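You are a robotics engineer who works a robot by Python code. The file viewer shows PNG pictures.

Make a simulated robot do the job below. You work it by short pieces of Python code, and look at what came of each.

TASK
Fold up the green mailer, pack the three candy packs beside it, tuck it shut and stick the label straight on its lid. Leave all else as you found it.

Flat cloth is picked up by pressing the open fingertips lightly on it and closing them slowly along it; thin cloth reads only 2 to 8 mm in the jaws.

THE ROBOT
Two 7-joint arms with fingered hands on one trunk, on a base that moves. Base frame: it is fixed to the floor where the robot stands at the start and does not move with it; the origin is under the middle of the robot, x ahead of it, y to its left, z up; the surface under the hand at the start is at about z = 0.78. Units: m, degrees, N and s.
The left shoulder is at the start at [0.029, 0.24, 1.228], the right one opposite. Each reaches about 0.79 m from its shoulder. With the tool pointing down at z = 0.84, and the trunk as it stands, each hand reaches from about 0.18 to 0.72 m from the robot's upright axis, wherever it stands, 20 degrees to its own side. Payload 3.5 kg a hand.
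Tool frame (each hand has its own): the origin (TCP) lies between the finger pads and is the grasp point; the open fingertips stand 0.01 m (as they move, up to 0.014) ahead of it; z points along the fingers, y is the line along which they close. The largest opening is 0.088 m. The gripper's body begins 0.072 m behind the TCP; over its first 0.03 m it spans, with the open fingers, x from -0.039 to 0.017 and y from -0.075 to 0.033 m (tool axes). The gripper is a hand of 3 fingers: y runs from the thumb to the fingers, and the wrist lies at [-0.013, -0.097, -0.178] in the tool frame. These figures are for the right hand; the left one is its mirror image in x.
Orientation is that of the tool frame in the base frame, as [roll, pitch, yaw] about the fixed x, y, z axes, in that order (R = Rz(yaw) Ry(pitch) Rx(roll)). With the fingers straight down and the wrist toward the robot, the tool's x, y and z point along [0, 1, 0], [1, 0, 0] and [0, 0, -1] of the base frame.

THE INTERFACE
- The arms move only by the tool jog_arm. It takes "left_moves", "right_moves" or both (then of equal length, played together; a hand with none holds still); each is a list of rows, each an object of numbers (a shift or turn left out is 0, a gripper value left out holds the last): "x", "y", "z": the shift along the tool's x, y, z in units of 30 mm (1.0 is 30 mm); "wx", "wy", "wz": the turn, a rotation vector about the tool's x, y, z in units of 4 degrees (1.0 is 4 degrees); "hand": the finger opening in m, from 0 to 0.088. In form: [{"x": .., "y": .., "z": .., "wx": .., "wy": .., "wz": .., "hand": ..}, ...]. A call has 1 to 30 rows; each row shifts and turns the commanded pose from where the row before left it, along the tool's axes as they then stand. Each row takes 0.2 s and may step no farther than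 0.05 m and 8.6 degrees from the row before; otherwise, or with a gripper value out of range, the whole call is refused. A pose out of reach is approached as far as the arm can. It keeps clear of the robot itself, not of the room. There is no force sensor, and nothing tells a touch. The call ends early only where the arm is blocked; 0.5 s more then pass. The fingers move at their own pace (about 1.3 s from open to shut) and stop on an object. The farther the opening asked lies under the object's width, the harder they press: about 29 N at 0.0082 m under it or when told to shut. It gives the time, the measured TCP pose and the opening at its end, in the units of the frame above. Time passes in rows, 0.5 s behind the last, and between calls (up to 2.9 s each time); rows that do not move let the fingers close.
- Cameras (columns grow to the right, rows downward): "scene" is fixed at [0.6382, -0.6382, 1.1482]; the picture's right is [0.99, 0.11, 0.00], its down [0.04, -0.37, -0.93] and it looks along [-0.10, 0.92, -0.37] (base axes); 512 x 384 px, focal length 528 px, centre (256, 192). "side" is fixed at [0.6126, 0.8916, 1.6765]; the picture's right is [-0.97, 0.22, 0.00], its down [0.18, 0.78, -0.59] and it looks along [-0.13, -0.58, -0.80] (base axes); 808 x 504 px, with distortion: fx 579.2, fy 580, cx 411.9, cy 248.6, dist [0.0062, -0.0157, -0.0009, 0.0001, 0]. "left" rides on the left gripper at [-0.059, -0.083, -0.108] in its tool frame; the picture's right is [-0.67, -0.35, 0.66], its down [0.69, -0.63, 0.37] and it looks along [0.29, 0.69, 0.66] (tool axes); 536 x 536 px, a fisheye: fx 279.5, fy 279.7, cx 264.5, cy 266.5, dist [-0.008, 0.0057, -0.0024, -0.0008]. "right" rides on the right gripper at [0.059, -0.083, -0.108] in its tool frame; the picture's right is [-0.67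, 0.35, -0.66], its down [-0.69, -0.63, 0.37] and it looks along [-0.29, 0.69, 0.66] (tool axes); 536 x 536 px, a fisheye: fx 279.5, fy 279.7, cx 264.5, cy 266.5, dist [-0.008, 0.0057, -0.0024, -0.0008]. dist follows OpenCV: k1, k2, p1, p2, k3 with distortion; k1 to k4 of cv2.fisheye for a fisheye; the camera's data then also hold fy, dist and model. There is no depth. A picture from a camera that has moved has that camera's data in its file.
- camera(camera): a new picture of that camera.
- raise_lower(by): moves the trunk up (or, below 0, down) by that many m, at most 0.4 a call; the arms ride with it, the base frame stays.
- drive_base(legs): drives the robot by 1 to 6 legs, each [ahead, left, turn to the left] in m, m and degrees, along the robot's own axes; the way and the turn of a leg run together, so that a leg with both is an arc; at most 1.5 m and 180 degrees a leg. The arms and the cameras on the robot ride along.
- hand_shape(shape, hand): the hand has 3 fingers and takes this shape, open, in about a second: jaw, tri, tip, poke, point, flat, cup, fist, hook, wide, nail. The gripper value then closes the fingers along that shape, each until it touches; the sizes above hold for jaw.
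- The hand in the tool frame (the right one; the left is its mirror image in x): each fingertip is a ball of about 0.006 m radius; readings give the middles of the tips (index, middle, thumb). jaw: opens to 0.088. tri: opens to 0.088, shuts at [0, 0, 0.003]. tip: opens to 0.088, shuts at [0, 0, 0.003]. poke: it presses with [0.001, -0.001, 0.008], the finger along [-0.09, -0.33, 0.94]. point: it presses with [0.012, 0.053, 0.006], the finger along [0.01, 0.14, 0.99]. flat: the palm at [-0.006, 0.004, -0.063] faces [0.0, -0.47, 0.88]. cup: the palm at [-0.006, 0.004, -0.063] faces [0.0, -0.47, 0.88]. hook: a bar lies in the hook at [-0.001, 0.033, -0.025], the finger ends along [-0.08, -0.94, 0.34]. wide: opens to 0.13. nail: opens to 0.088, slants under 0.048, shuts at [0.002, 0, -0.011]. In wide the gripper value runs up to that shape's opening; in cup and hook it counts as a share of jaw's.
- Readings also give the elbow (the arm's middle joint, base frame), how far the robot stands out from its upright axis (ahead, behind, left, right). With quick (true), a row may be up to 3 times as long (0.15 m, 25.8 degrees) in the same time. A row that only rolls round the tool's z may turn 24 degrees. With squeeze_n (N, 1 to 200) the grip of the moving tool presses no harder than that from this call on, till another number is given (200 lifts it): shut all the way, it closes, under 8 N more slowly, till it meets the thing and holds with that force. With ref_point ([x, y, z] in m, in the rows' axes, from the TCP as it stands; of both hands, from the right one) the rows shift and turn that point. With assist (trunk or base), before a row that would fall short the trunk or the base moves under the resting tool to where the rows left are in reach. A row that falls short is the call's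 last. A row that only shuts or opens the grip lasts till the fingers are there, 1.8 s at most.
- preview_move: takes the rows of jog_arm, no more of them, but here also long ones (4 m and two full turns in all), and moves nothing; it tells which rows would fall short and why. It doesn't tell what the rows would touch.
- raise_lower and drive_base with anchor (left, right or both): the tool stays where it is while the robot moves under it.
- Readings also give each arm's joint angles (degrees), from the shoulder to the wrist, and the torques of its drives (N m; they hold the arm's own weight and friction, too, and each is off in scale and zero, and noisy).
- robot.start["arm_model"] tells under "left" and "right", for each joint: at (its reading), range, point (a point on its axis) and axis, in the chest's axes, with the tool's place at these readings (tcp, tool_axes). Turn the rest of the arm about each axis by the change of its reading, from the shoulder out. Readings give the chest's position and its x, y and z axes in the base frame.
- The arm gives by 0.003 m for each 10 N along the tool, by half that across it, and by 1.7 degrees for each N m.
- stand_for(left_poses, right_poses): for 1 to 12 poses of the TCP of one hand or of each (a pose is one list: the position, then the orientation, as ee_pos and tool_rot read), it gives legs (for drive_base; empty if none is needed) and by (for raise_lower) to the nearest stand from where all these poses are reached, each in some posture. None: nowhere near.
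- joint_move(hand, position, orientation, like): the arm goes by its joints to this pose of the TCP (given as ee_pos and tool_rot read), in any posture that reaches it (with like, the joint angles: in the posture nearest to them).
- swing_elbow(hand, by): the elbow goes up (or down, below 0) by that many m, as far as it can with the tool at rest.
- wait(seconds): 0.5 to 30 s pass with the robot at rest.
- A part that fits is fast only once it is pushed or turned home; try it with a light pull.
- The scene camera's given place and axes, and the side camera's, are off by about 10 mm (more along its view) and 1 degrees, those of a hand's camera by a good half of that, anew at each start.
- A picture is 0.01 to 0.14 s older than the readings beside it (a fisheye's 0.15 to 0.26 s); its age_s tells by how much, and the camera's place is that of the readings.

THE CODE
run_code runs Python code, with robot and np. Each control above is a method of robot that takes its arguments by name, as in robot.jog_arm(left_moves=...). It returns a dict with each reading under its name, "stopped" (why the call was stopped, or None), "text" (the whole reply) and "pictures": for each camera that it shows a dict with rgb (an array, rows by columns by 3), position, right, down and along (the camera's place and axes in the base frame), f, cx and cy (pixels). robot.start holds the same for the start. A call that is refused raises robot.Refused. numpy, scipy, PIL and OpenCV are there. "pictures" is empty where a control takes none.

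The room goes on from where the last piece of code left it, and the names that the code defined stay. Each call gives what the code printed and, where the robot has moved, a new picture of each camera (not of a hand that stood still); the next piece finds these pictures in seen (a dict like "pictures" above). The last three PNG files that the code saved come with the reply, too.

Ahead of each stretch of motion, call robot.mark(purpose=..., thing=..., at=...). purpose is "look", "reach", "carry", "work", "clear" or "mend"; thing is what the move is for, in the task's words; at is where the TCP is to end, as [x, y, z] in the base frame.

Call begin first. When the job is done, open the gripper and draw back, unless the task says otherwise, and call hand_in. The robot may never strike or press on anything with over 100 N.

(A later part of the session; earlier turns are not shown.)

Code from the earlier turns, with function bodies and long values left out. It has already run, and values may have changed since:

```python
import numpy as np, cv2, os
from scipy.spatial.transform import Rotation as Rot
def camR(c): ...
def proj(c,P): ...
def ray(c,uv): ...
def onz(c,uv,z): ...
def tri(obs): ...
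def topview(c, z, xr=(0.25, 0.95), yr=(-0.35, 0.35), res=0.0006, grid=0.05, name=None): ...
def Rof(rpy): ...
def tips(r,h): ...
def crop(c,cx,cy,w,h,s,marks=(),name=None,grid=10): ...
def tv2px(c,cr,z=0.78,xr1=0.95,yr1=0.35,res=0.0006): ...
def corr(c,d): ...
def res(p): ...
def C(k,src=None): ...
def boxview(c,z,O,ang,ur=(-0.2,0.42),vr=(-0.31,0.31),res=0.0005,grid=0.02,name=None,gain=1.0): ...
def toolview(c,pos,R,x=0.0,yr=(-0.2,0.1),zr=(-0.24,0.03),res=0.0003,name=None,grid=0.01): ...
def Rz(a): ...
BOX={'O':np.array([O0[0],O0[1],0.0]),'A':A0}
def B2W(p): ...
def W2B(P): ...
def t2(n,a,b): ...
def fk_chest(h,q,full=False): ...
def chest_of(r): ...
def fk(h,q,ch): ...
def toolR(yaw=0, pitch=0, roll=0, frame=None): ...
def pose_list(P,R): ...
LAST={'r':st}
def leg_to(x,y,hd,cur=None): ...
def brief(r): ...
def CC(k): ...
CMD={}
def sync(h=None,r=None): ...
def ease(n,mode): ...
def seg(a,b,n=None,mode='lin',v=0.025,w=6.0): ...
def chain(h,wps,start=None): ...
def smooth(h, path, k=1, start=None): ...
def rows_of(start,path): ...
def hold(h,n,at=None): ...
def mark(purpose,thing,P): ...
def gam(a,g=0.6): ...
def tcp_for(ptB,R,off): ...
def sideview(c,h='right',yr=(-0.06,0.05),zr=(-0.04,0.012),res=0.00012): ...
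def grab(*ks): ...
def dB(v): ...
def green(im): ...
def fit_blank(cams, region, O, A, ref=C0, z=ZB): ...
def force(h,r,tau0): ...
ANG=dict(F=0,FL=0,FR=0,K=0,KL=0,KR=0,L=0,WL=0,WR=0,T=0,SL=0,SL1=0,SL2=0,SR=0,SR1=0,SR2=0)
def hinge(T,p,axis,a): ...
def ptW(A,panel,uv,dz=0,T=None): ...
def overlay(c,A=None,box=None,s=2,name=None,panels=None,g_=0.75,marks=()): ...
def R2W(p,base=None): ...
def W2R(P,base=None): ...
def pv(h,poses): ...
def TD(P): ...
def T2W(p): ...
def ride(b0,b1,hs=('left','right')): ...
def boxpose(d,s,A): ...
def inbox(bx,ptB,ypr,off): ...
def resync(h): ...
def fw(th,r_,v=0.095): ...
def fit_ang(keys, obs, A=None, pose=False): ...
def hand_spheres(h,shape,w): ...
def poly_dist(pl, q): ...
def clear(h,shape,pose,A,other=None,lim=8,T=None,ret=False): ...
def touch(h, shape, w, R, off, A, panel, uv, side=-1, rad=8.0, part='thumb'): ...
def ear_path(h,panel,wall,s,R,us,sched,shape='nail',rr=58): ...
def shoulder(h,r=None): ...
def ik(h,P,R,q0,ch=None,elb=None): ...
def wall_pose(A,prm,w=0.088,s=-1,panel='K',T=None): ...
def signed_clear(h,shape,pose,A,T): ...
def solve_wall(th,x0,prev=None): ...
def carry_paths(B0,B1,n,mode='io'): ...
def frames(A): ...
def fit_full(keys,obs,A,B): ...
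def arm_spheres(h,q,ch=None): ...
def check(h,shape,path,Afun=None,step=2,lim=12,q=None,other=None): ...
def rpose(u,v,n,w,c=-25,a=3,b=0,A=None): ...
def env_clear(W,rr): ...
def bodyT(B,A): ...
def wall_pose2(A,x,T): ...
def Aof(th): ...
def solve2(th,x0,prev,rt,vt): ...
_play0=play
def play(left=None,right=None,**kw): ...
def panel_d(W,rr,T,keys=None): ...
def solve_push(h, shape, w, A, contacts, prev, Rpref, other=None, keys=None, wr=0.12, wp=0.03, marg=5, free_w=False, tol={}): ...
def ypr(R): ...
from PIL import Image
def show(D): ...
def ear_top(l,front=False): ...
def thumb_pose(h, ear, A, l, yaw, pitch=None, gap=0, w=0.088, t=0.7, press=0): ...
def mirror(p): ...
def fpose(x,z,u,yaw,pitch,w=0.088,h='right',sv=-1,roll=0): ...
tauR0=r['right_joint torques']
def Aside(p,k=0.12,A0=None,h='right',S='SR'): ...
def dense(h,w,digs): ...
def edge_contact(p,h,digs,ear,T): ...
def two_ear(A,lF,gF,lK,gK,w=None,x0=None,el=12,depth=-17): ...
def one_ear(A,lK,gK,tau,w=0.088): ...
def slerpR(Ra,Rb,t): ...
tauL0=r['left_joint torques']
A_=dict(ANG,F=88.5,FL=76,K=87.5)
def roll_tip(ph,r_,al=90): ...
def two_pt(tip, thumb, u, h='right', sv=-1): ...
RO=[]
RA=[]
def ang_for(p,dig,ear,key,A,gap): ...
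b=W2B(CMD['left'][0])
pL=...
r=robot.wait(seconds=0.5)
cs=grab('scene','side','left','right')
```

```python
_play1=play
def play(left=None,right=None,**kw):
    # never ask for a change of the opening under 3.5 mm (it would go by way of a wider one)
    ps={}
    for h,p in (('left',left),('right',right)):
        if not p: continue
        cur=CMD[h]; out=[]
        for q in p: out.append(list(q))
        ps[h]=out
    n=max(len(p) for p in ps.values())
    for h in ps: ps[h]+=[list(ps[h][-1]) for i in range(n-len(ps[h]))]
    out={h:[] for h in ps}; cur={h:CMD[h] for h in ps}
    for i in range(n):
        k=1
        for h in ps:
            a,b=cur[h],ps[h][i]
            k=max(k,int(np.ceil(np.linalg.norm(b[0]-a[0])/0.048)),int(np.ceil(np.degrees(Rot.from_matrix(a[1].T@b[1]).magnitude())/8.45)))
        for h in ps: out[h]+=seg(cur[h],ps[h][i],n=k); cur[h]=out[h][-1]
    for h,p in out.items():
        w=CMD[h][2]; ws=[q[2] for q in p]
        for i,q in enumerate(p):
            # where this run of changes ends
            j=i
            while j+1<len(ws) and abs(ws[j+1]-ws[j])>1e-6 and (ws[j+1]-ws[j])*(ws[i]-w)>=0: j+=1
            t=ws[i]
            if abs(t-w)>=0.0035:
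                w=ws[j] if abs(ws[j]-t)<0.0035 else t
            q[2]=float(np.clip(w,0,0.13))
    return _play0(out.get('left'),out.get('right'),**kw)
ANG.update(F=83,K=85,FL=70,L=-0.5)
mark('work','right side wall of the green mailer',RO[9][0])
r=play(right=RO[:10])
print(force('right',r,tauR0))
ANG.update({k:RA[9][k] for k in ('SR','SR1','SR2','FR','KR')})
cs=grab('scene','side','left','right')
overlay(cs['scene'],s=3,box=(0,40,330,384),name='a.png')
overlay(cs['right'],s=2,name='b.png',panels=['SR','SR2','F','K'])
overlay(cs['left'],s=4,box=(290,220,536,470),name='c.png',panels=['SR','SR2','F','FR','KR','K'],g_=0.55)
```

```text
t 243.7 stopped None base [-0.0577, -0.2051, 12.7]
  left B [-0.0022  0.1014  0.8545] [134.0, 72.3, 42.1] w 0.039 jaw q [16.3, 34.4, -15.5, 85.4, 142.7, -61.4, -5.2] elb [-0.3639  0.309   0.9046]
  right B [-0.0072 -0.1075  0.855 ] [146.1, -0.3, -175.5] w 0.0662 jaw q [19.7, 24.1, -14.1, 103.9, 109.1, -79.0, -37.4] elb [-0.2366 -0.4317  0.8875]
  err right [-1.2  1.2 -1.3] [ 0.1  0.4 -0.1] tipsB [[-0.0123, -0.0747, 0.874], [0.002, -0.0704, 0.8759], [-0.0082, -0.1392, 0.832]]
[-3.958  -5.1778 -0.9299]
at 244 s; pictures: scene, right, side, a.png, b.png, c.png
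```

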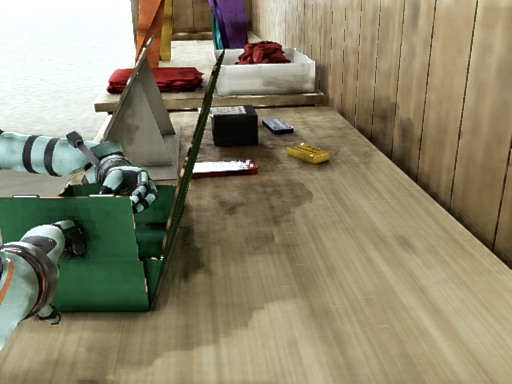

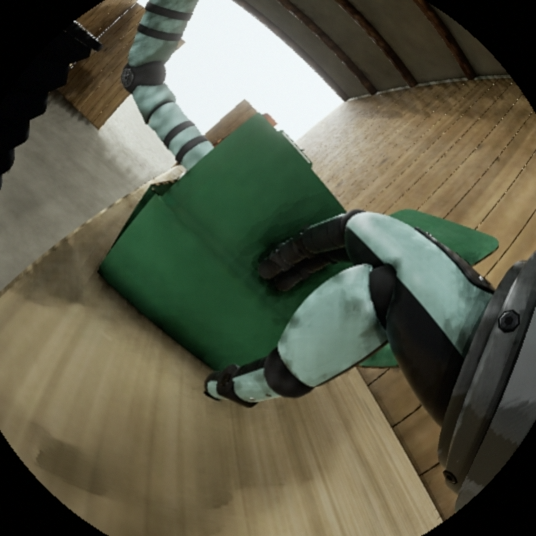

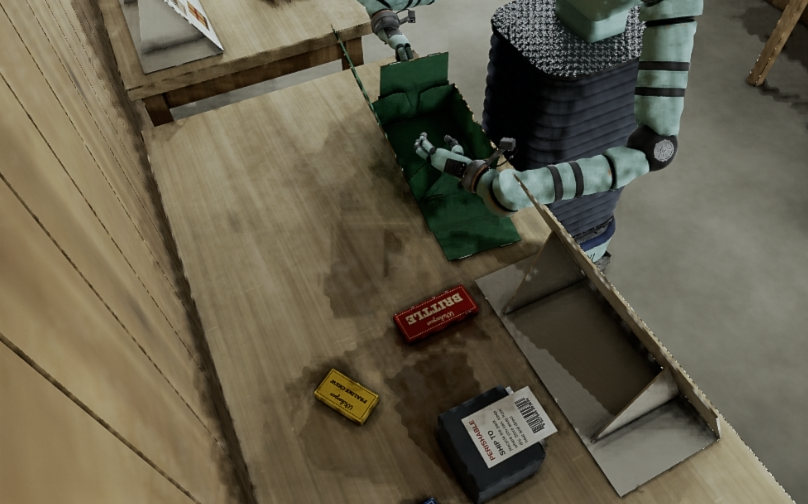

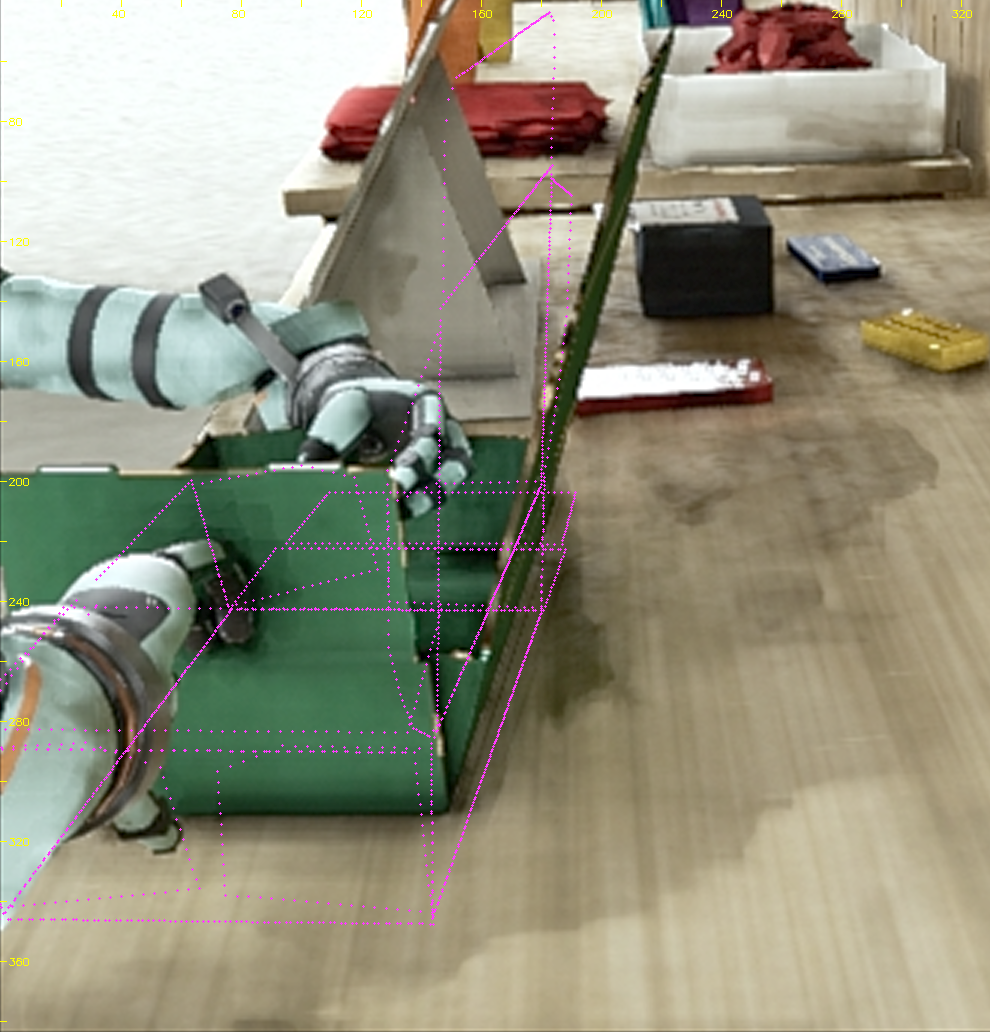

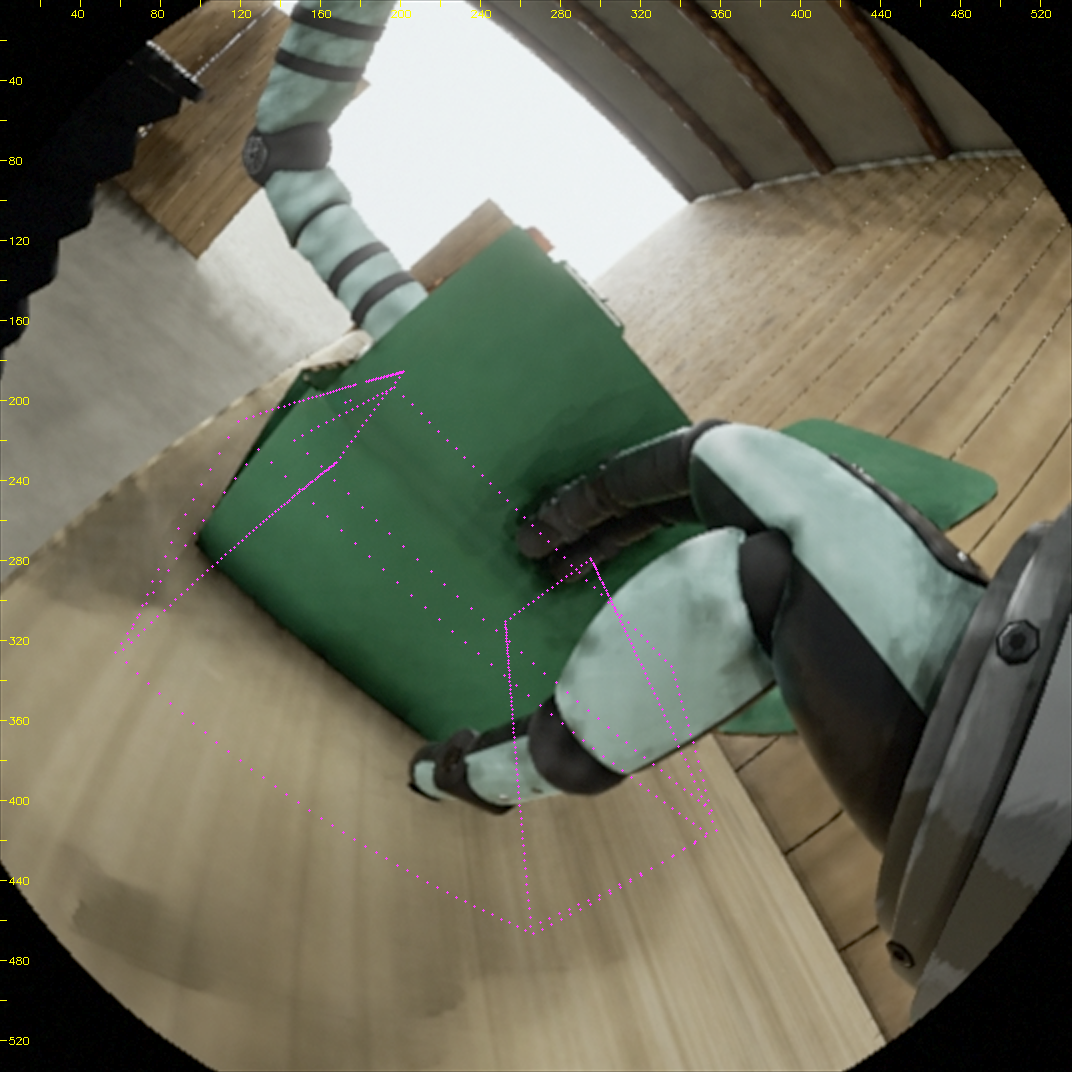

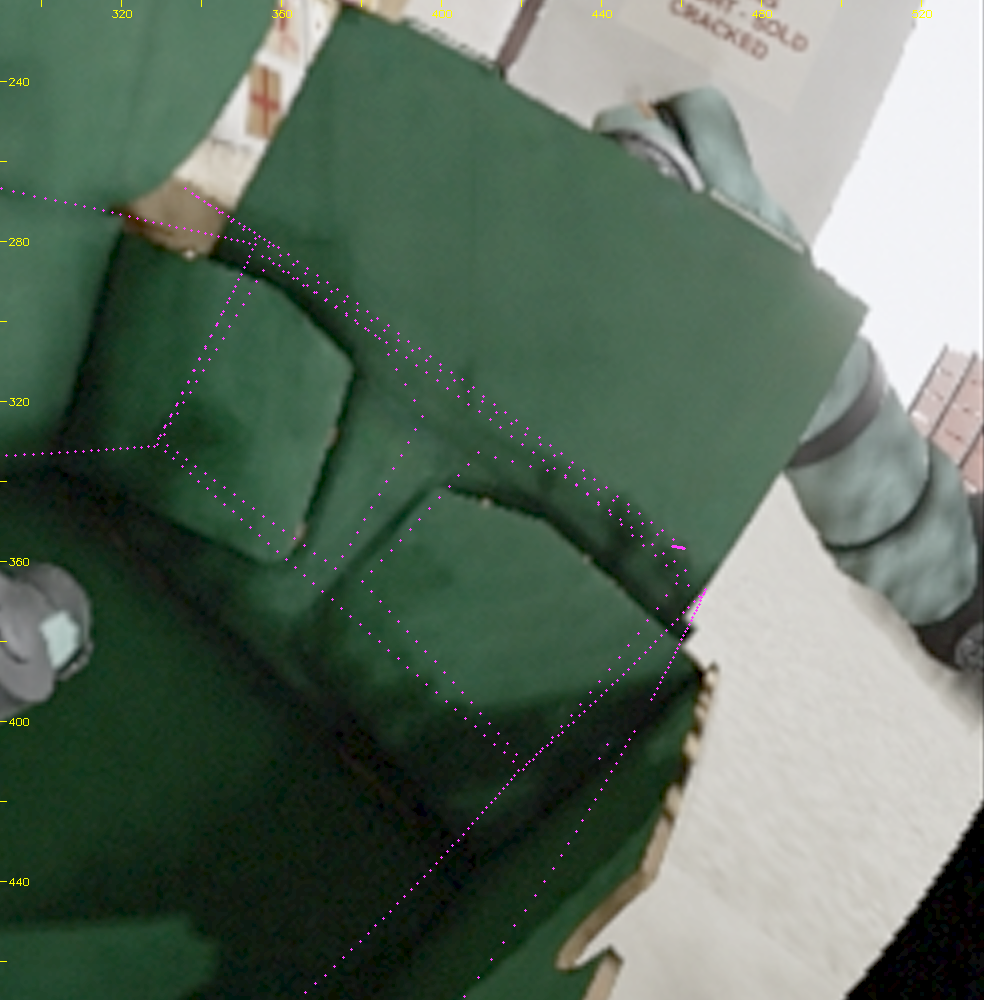

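```python
Image.fromarray(gam(crop(cs['side'],440,160,260,260,4),0.6)).save('a.png')
Image.fromarray(gam(crop(cs['left'],268,268,536,536,2,grid=20),0.55)).save('b.png')
Image.fromarray(gam(crop(cs['scene'],120,220,240,220,4),0.65)).save('c.png')
```

```text
at 244 s; pictures: a.png, b.png, c.png
```

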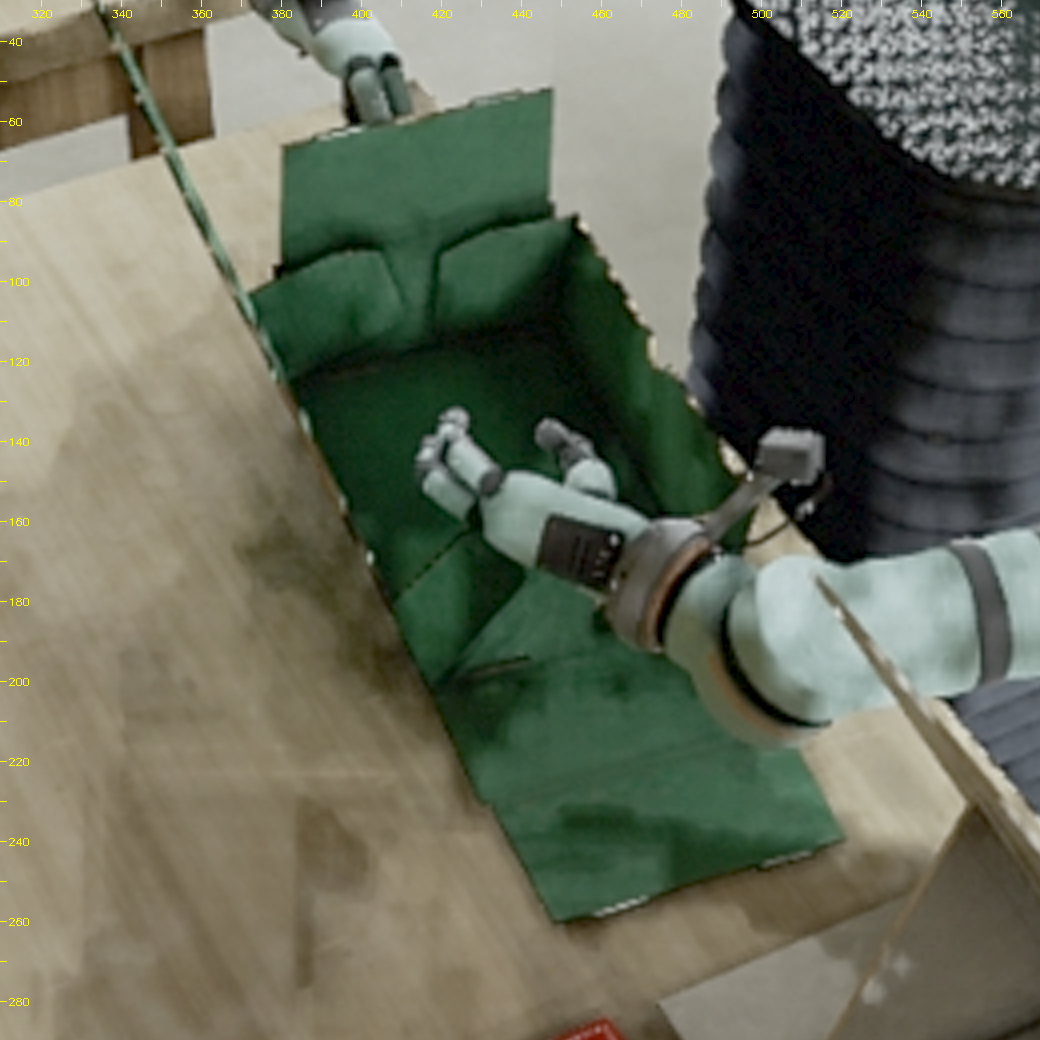

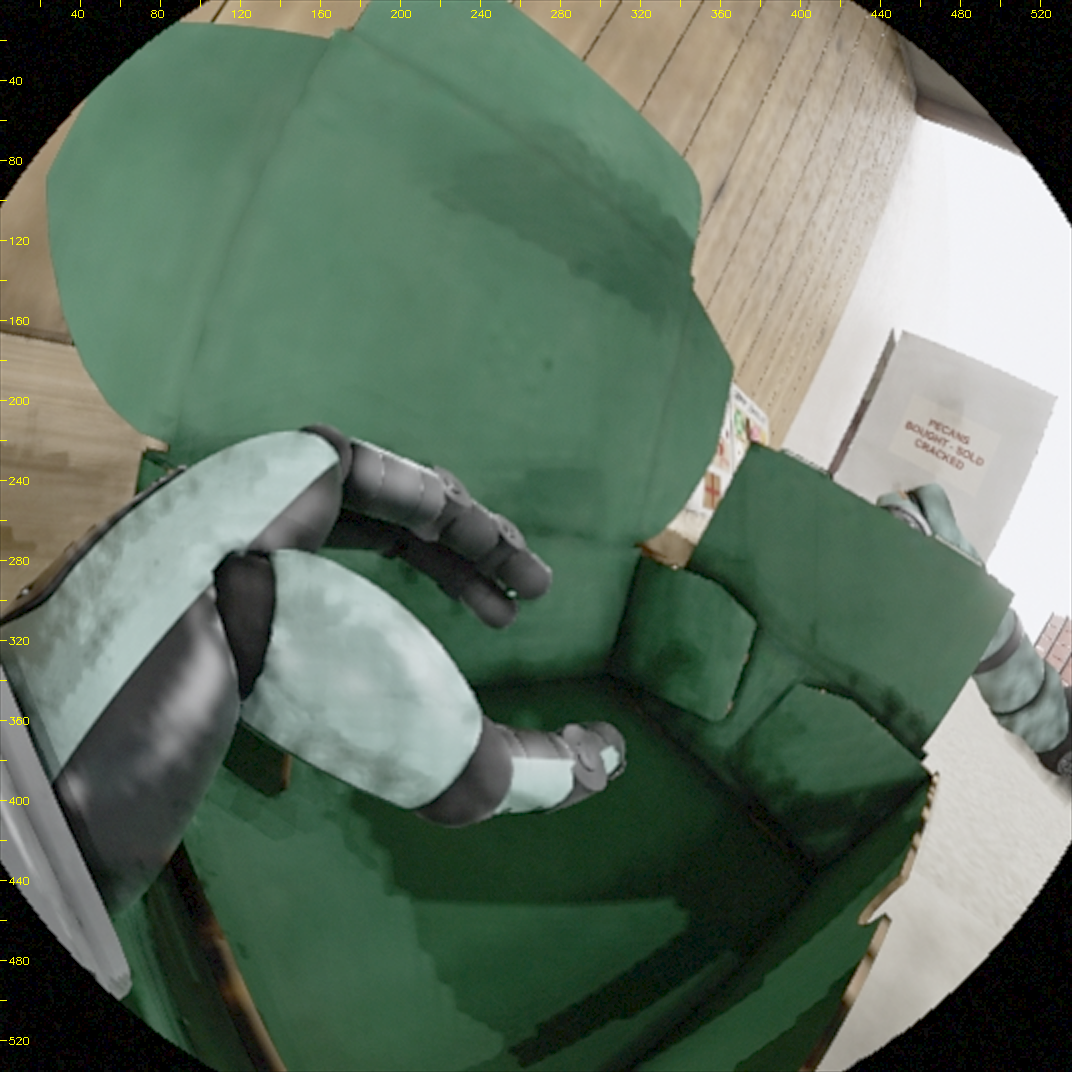

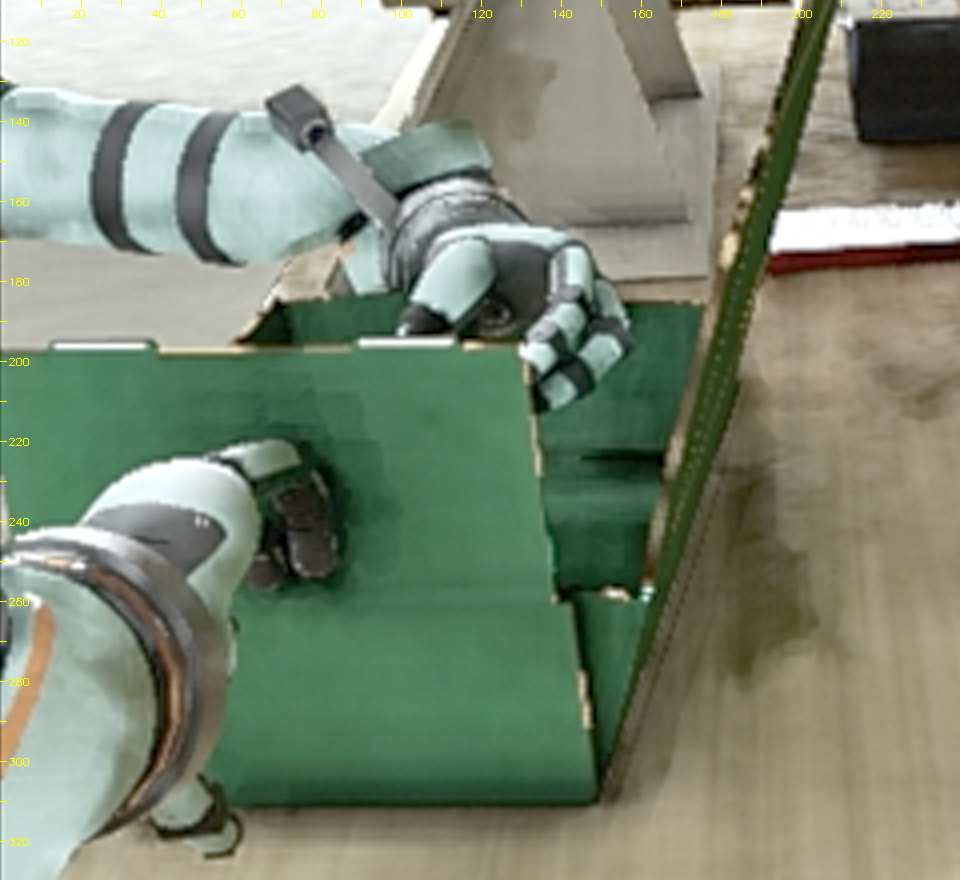

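```python
c,sd,cl,cr=cs['scene'],cs['side'],cs['left'],cs['right']
obs=[(c,'B',(81,-125),(149,310)),(c,'K',(157,-122),(161,258.5)),(c,'SR2',(76,-279),(130.5,196)),(c,'SR',(82,-199),(142,260)),(c,'F',(-155.5,122),(69,185)),(c,'T',(385,92),(223,50)),
(sd,'SL2',(76,279),(448,260)),(sd,'SL2',(-75,279),(521,239.5)),(sd,'SR2',(76,-279),(380,66)),(sd,'SR2',(-75,-279),(447.5,51.5)),(sd,'F',(-155.5,-122),(453,83.5)),(sd,'K',(157,-122),(372,102.5)),(sd,'KR',(138,-199),(404.5,92)),(sd,'FR',(-137,-199),(419,92.5)),(sd,'B',(81,125),(419.5,202)),(sd,'K',(157,122),(408,180)),(sd,'KL',(138,199),(432,159)),
(cr,'B',(-81,-125),(97,271)),(cr,'SR2',(-75,-279),(256,112)),(cr,'F',(-155.5,-122),(150,185)),
(cl,'SR2',(76,-279),(375,221)),(cl,'SR2',(-75,-279),(506,297)),(cl,'KR',(84,-199),(360,360)),(cl,'KR',(138,-199),(378,311)),(cl,'FR',(-137,-199),(400,341)),(cl,'F',(-155.5,-122),(467,388)),(cl,'K',(157,-122),(321,277)),(cl,'KL',(84,199),(142,397)),(cl,'B',(81,-125),(304,338)),(cl,'B',(-81,-125),(408,433))]
A0=dict(ANG,SR=75,SR1=3,SR2=3,pv=0.125,pu=0.081,K=72,F=78); B0={'O':B2W([0.0,0.065,0]),'A':5.0}
A,Bn=fit_full(['K','L','KL','KR','F','FR','SR','SR2','br','bp'],obs,A0,B0)
print(W2B(Bn['O']))
BOX.update(Bn); ANG.update(A); ANG.update(br=0,bp=0,pv=0)
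r=LAST['r']; pm=[np.array(r['left_ee_pos']),Rof(r['left_tool_rot']),0.039]
for fl in (50,60,70,80,90): print(fl,clear('left','jaw',pm,dict(ANG,FL=fl),lim=20))
print(W2B(pm[0]),W2B(tips(r,'right')),TD(ptW(ANG,'SL2',[(76,283),(-75,283)])))
overlay(cs['side'],s=4,name='a.png',box=(320,30,580,290),g_=0.6)
overlay(cs['left'],s=2,name='b.png',g_=0.55,panels=['FL','KL','F','K','B'])
```

```text
{'K': 72.696, 'L': 0.36, 'KL': 119.921, 'KR': 87.772, 'F': 82.36, 'FR': 86.739, 'SR': 84.536, 'SR2': 6.09, 'br': -0.094, 'bp': -0.088} [ 0.3415 -0.0741  0.    ] 5.3 [-1.   0.6  1.1 -1.1  0.4  0.2  0.   0.8  0.2 -1.2  1.1 -3.8 -1.1  0.3 -1.4 -0.1 -0.9 -0.3 -0.3 -0.3  0.1 -1.1 -2.5 -0.8 -0.9 -0.7  0.2 -0.8 -2.3
  0.7 -2.2 -0.3  0.6 -1.8  1.   1.   0.9  0.9  0.3  0.2  0.7 -1.7  1.2  0.3  0.8  2.2 -0.8 -0.3 -0.2  1.7  1.3 -0.1 -2.4 -3.5  1.7  3.  -1.4  0.2
  0.8  5.2]
[-0.0122  0.0682  0.    ]
50 FL:flange=-14 KL:middle2=-5
60 FL:flange=-11 KL:middle2=-5
70 FL:palm=-6 KL:middle2=-5
80 FL:palm=-10 KL:middle2=-5
90 FL:palm=-3 KL:middle2=-5
[0.0107 0.0331 0.8545] [[-0.0027 -0.1428  0.874 ]
 [ 0.0117 -0.1388  0.8759]
 [ 0.0002 -0.2074  0.832 ]] [[0.4548 0.1961 0.7818]
 [0.3052 0.2164 0.7818]]
at 244 s; pictures: a.png, b.png
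```

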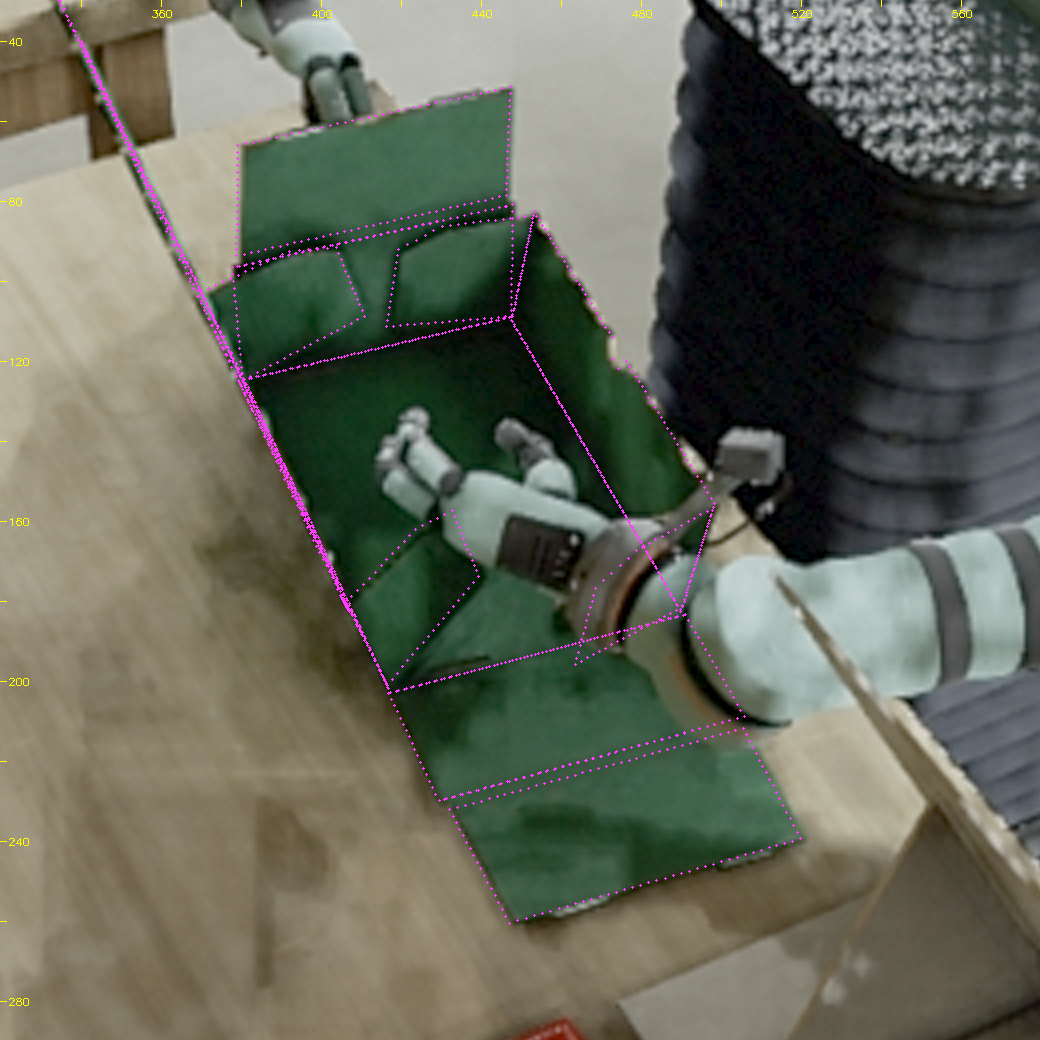

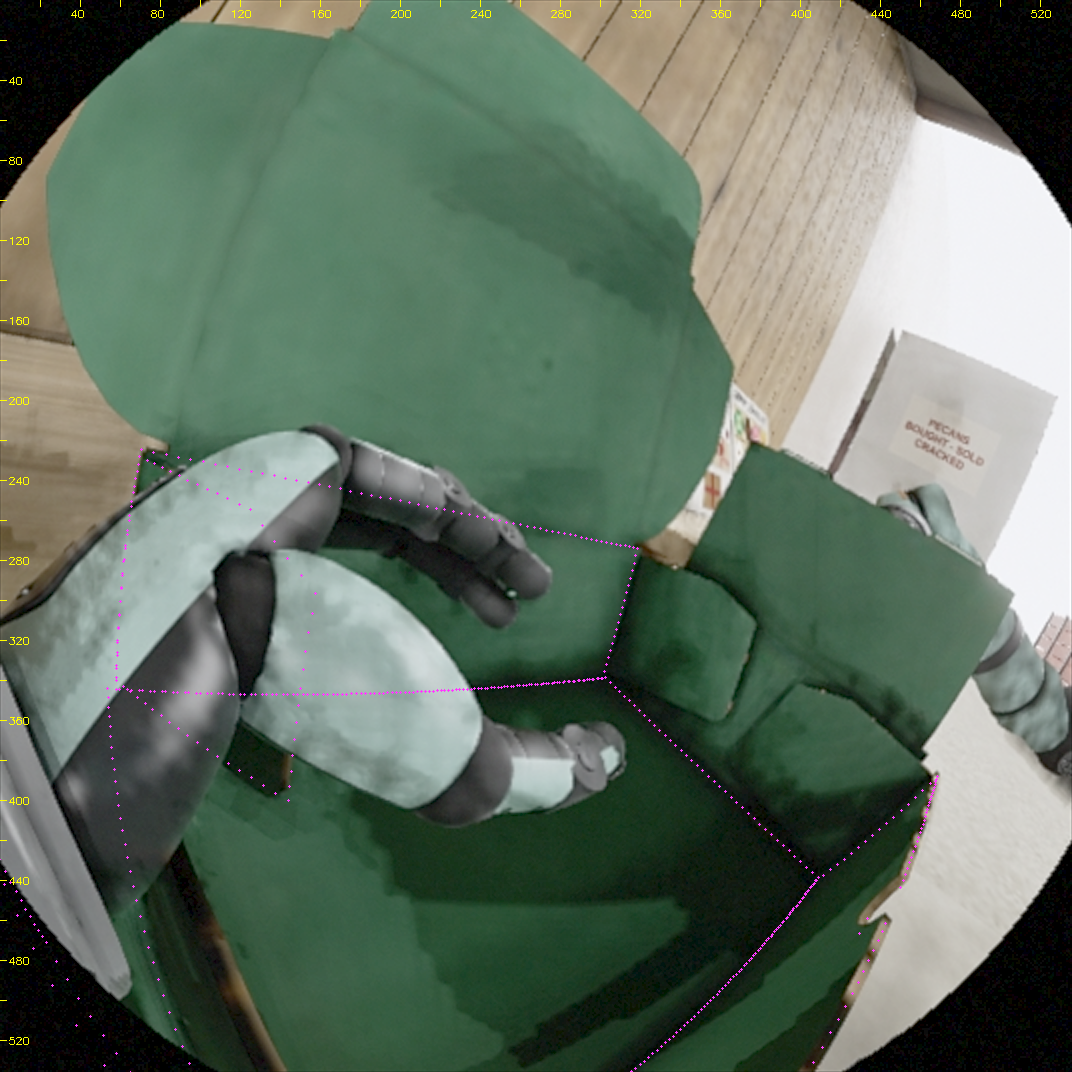

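```python
def line_fit(key,panel,uvs,cam,px,A,rng):
    best=None
    for a in rng:
        T=frames(dict(A,**{key:a})); P=proj(cam,ptW(A,panel,np.linspace(uvs[0],uvs[1],200),T=T))
        e=np.mean([np.linalg.norm(P-np.array(p),axis=1).min() for p in px])
        if best is None or e<best[0]: best=(e,a)
    return best
print(line_fit('FL','FL',[(-153,122),(-150,175)],cl,[(90,430),(110,475),(135,533)],ANG,np.arange(50,130,1.)))
for fl in (90,100,110):
    P=ptW(dict(ANG,FL=fl),'FL',[(-153,122),(-152,140),(-151,160),(-150,175),(-137,199),(-84,199)]); print(fl,np.round((P-pm[0])@pm[1]*1000).tolist(), np.round(proj(cl,P)).tolist())
P=ptW(ANG,'KL',[(155,122),(153,150),(151,175),(138,199)]); print('KL',np.round((P-pm[0])@pm[1]*1000).tolist())
Image.fromarray(gam(crop(cs['scene'],115,175,110,90,9),0.6)).save('a.png')
Image.fromarray(gam(crop(cs['side'],470,175,110,90,9),0.55)).save('b.png')
Image.fromarray(gam(crop(cs['left'],110,440,220,190,4),0.5)).save('c.png')
```

```text
(np.float64(15.923571525708907), np.float64(91.0))
90 [[-7.0, -111.0, -76.0], [-4.0, -93.0, -78.0], [-1.0, -74.0, -81.0], [2.0, -59.0, -82.0], [17.0, -36.0, -83.0], [69.0, -41.0, -72.0]] [[242.0, 672.0], [186.0, 620.0], [132.0, 538.0], [105.0, 472.0], [80.0, 403.0], [78.0, 459.0]]
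100 [[-7.0, -111.0, -76.0], [-5.0, -93.0, -75.0], [-2.0, -73.0, -74.0], [0.0, -58.0, -73.0], [15.0, -36.0, -70.0], [66.0, -40.0, -59.0]] [[242.0, 672.0], [201.0, 616.0], [164.0, 533.0], [146.0, 469.0], [124.0, 405.0], [108.0, 459.0]]
110 [[-7.0, -111.0, -76.0], [-5.0, -93.0, -72.0], [-3.0, -74.0, -68.0], [-2.0, -59.0, -64.0], [12.0, -37.0, -57.0], [64.0, -42.0, -46.0]] [[242.0, 672.0], [216.0, 613.0], [196.0, 530.0], [186.0, 470.0], [167.0, 410.0], [137.0, 462.0]]
KL [[41.0, 76.0, -95.0], [27.0, 56.0, -80.0], [15.0, 38.0, -67.0], [13.0, 16.0, -52.0]]
at 244 s; pictures: a.png, b.png, c.png
```

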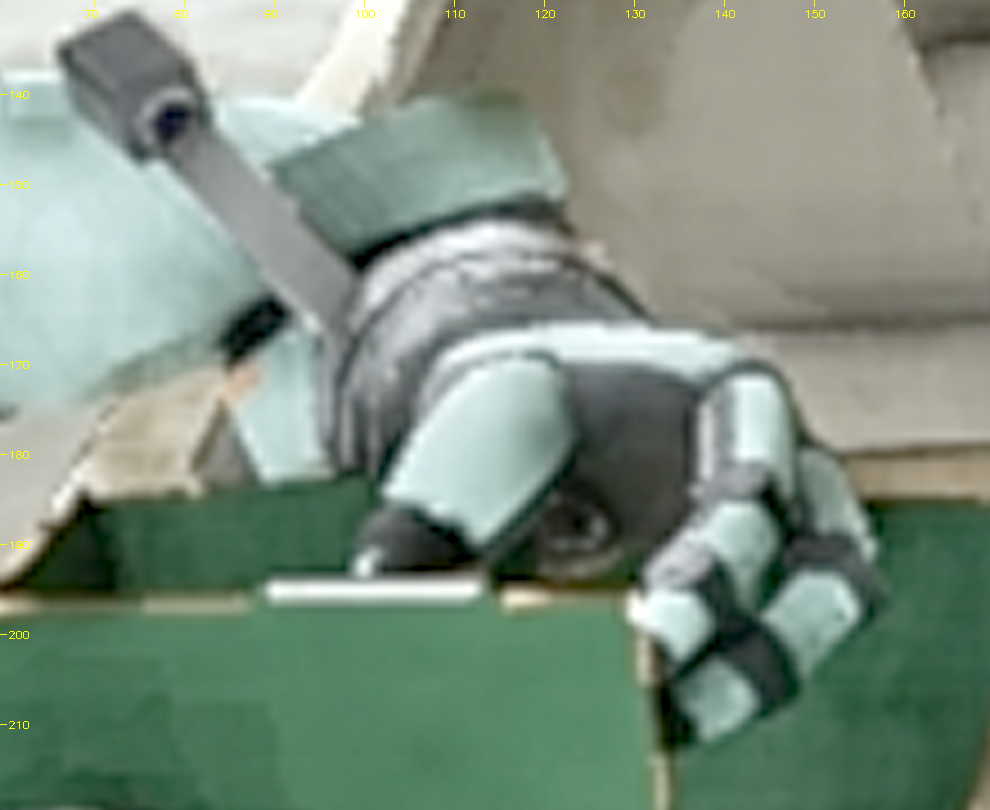

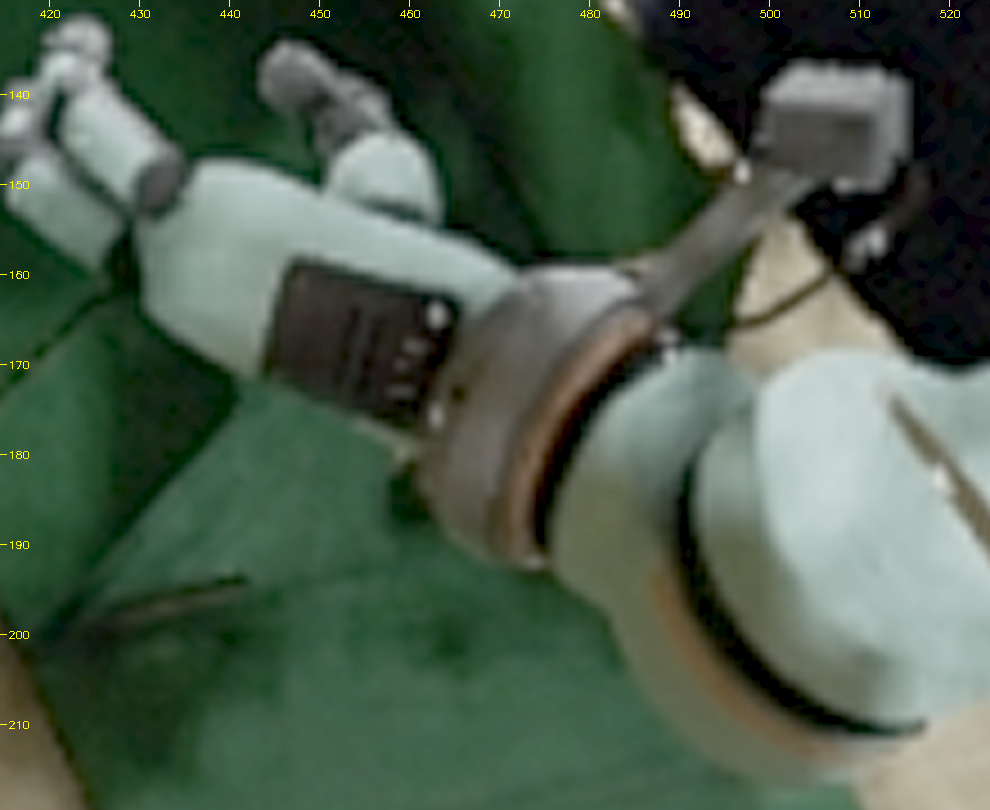

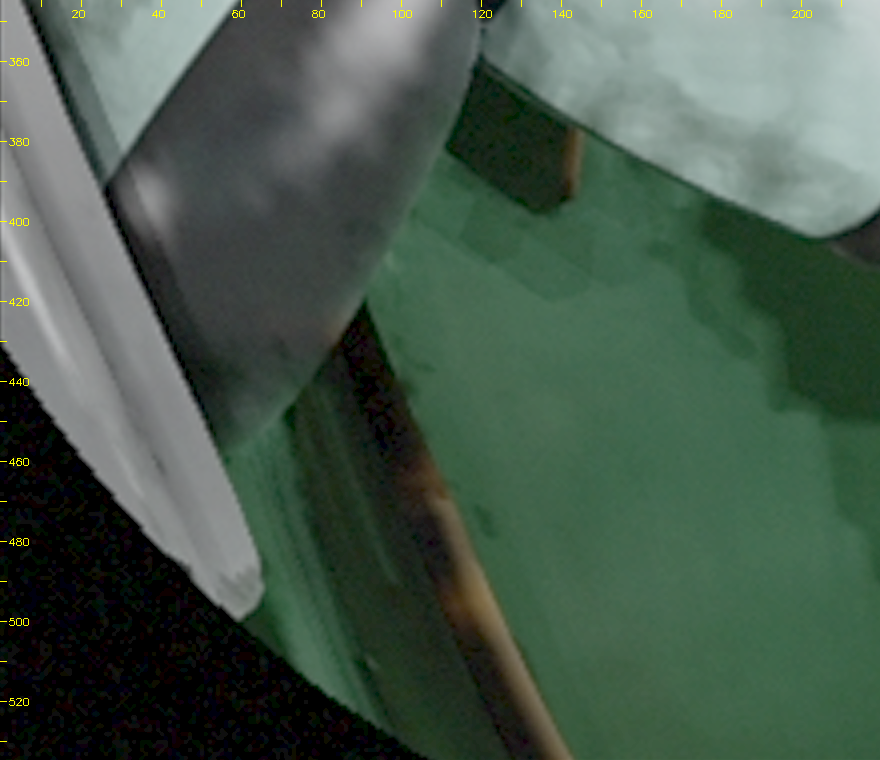

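```python
ANG.update(FL=91,SR1=4.5,SR2=4.5)
pr=chain('right',[(*fpose(33,107,0,90,33,0.075),dict(n=2)),(*fpose(57,127,-4,90,32,0.088),dict(n=2))])
Rw=toolR(-112,-31); R0L=CMD['left'][1]; b=W2B(CMD['left'][0]); print(b,np.degrees(Rot.from_matrix(R0L.T@Rw).magnitude()))
hov=[B2W([0.018,0.058,0.895]),Rw,0.088]
pl=chain('left',[(B2W(b+[0,0,0.035]),slerpR(R0L,Rw,0.04),0.039,dict(n=2)),(B2W([0.01,0.035,0.925]),slerpR(R0L,Rw,0.25),0.05,dict(n=4)),(B2W([0.012,0.045,0.93]),slerpR(R0L,Rw,0.65),0.075,dict(n=7)),(hov[0],Rw,0.088,dict(n=6))])
pl=smooth('left',pl,1)
Ar=dict(ANG,K=66,F=79,KL=95,FL=84,SR=68)
check('left','jaw',pl,lambda i:Ar,step=1,lim=15,other=('right','jaw',pr[-1]))
print([Aside(p,0.04)['SR'] for p in pr])
```

```text
[0.0102 0.0321 0.8573] 136.39152107430684
0 [18, 36, -16, 88, 142, -62, -3]  FL:flange=10 KL:palm=8 
1 [20, 39, -17, 89, 142, -63, -2]   
2 [23, 41, -17, 89, 142, -66, -1]   
3 [26, 43, -19, 89, 143, -71, -1]   
4 [30, 44, -20, 88, 143, -75, -1]   
5 [34, 46, -22, 88, 143, -80, -1]   
6 [38, 46, -24, 87, 143, -85, -2]   
7 [41, 47, -26, 86, 143, -89, -3]   
8 [45, 47, -28, 85, 142, -94, -4]   
9 [48, 47, -30, 85, 141, -98, -5]   
10 [51, 47, -32, 86, 140, -102, -6]   
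11 [54, 47, -34, 86, 139, -105, -7]   
12 [56, 47, -36, 88, 137, -108, -8]   
13 [58, 47, -38, 89, 135, -111, -9]   
14 [59, 46, -40, 90, 132, -114, -11]   
15 [60, 45, -42, 92, 128, -116, -12]   
16 [61, 45, -43, 95, 125, -118, -14]   
17 [61, 44, -45, 97, 121, -120, -15]   
18 [61, 43, -47, 100, 116, -123, -17]   
18 [61, 43, -47, 100, 116, -123, -17]   
[np.float64(78.0), np.float64(75.0), np.float64(70.0), np.float64(66.0)]
at 244 s; pictures: none, as the robot has not moved
```

```python
mark('mend','green mailer',hov[0])
r=play(left=hold('left',2)+pl,right=pr,quiet=True)
r=robot.hand_shape(shape='wide',hand='left'); brief(r); print(r['left_fingertips']); CMD['left'][2]=0.13
tauL0=r['left_joint torques']
ANG.update(Ar); ANG.update(SR=66,SR1=2,SR2=2,FR=84,KR=82)
cs=grab('scene','side','left','right')
overlay(cs['scene'],s=3,box=(0,40,330,384),name='a.png')
overlay(cs['side'],s=4,name='b.png',box=(320,30,580,290),g_=0.6)
overlay(cs['left'],s=2,name='c.png',panels=['SR','SR2','F','FR','KR','K','KL','FL'],g_=0.6)
```

```text
t 249.7 stopped None base [-0.0577, -0.2051, 12.7]
  left B [0.0206 0.0591 0.894 ] [-148.9, 0.3, -16.8] w 0.1289 wide q [61.6, 44.2, -48.1, 100.0, 116.7, -121.8, -17.1] elb [-0.1698  0.252   1.0527]
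  right B [-0.0065 -0.2247  0.8831] [148.2, -0.2, -174.8] w 0.0814 jaw q [18.0, 32.8, -10.7, 110.2, 116.3, -81.7, -33.2] elb [-0.2377 -0.5418  0.9098]
[[-0.0055, 0.0703, -0.0125], [0.0094, 0.0695, -0.0104], [0.0028, -0.07, -0.0122]]
at 252 s; pictures: scene, right, left, side, a.png, b.png, c.png
```

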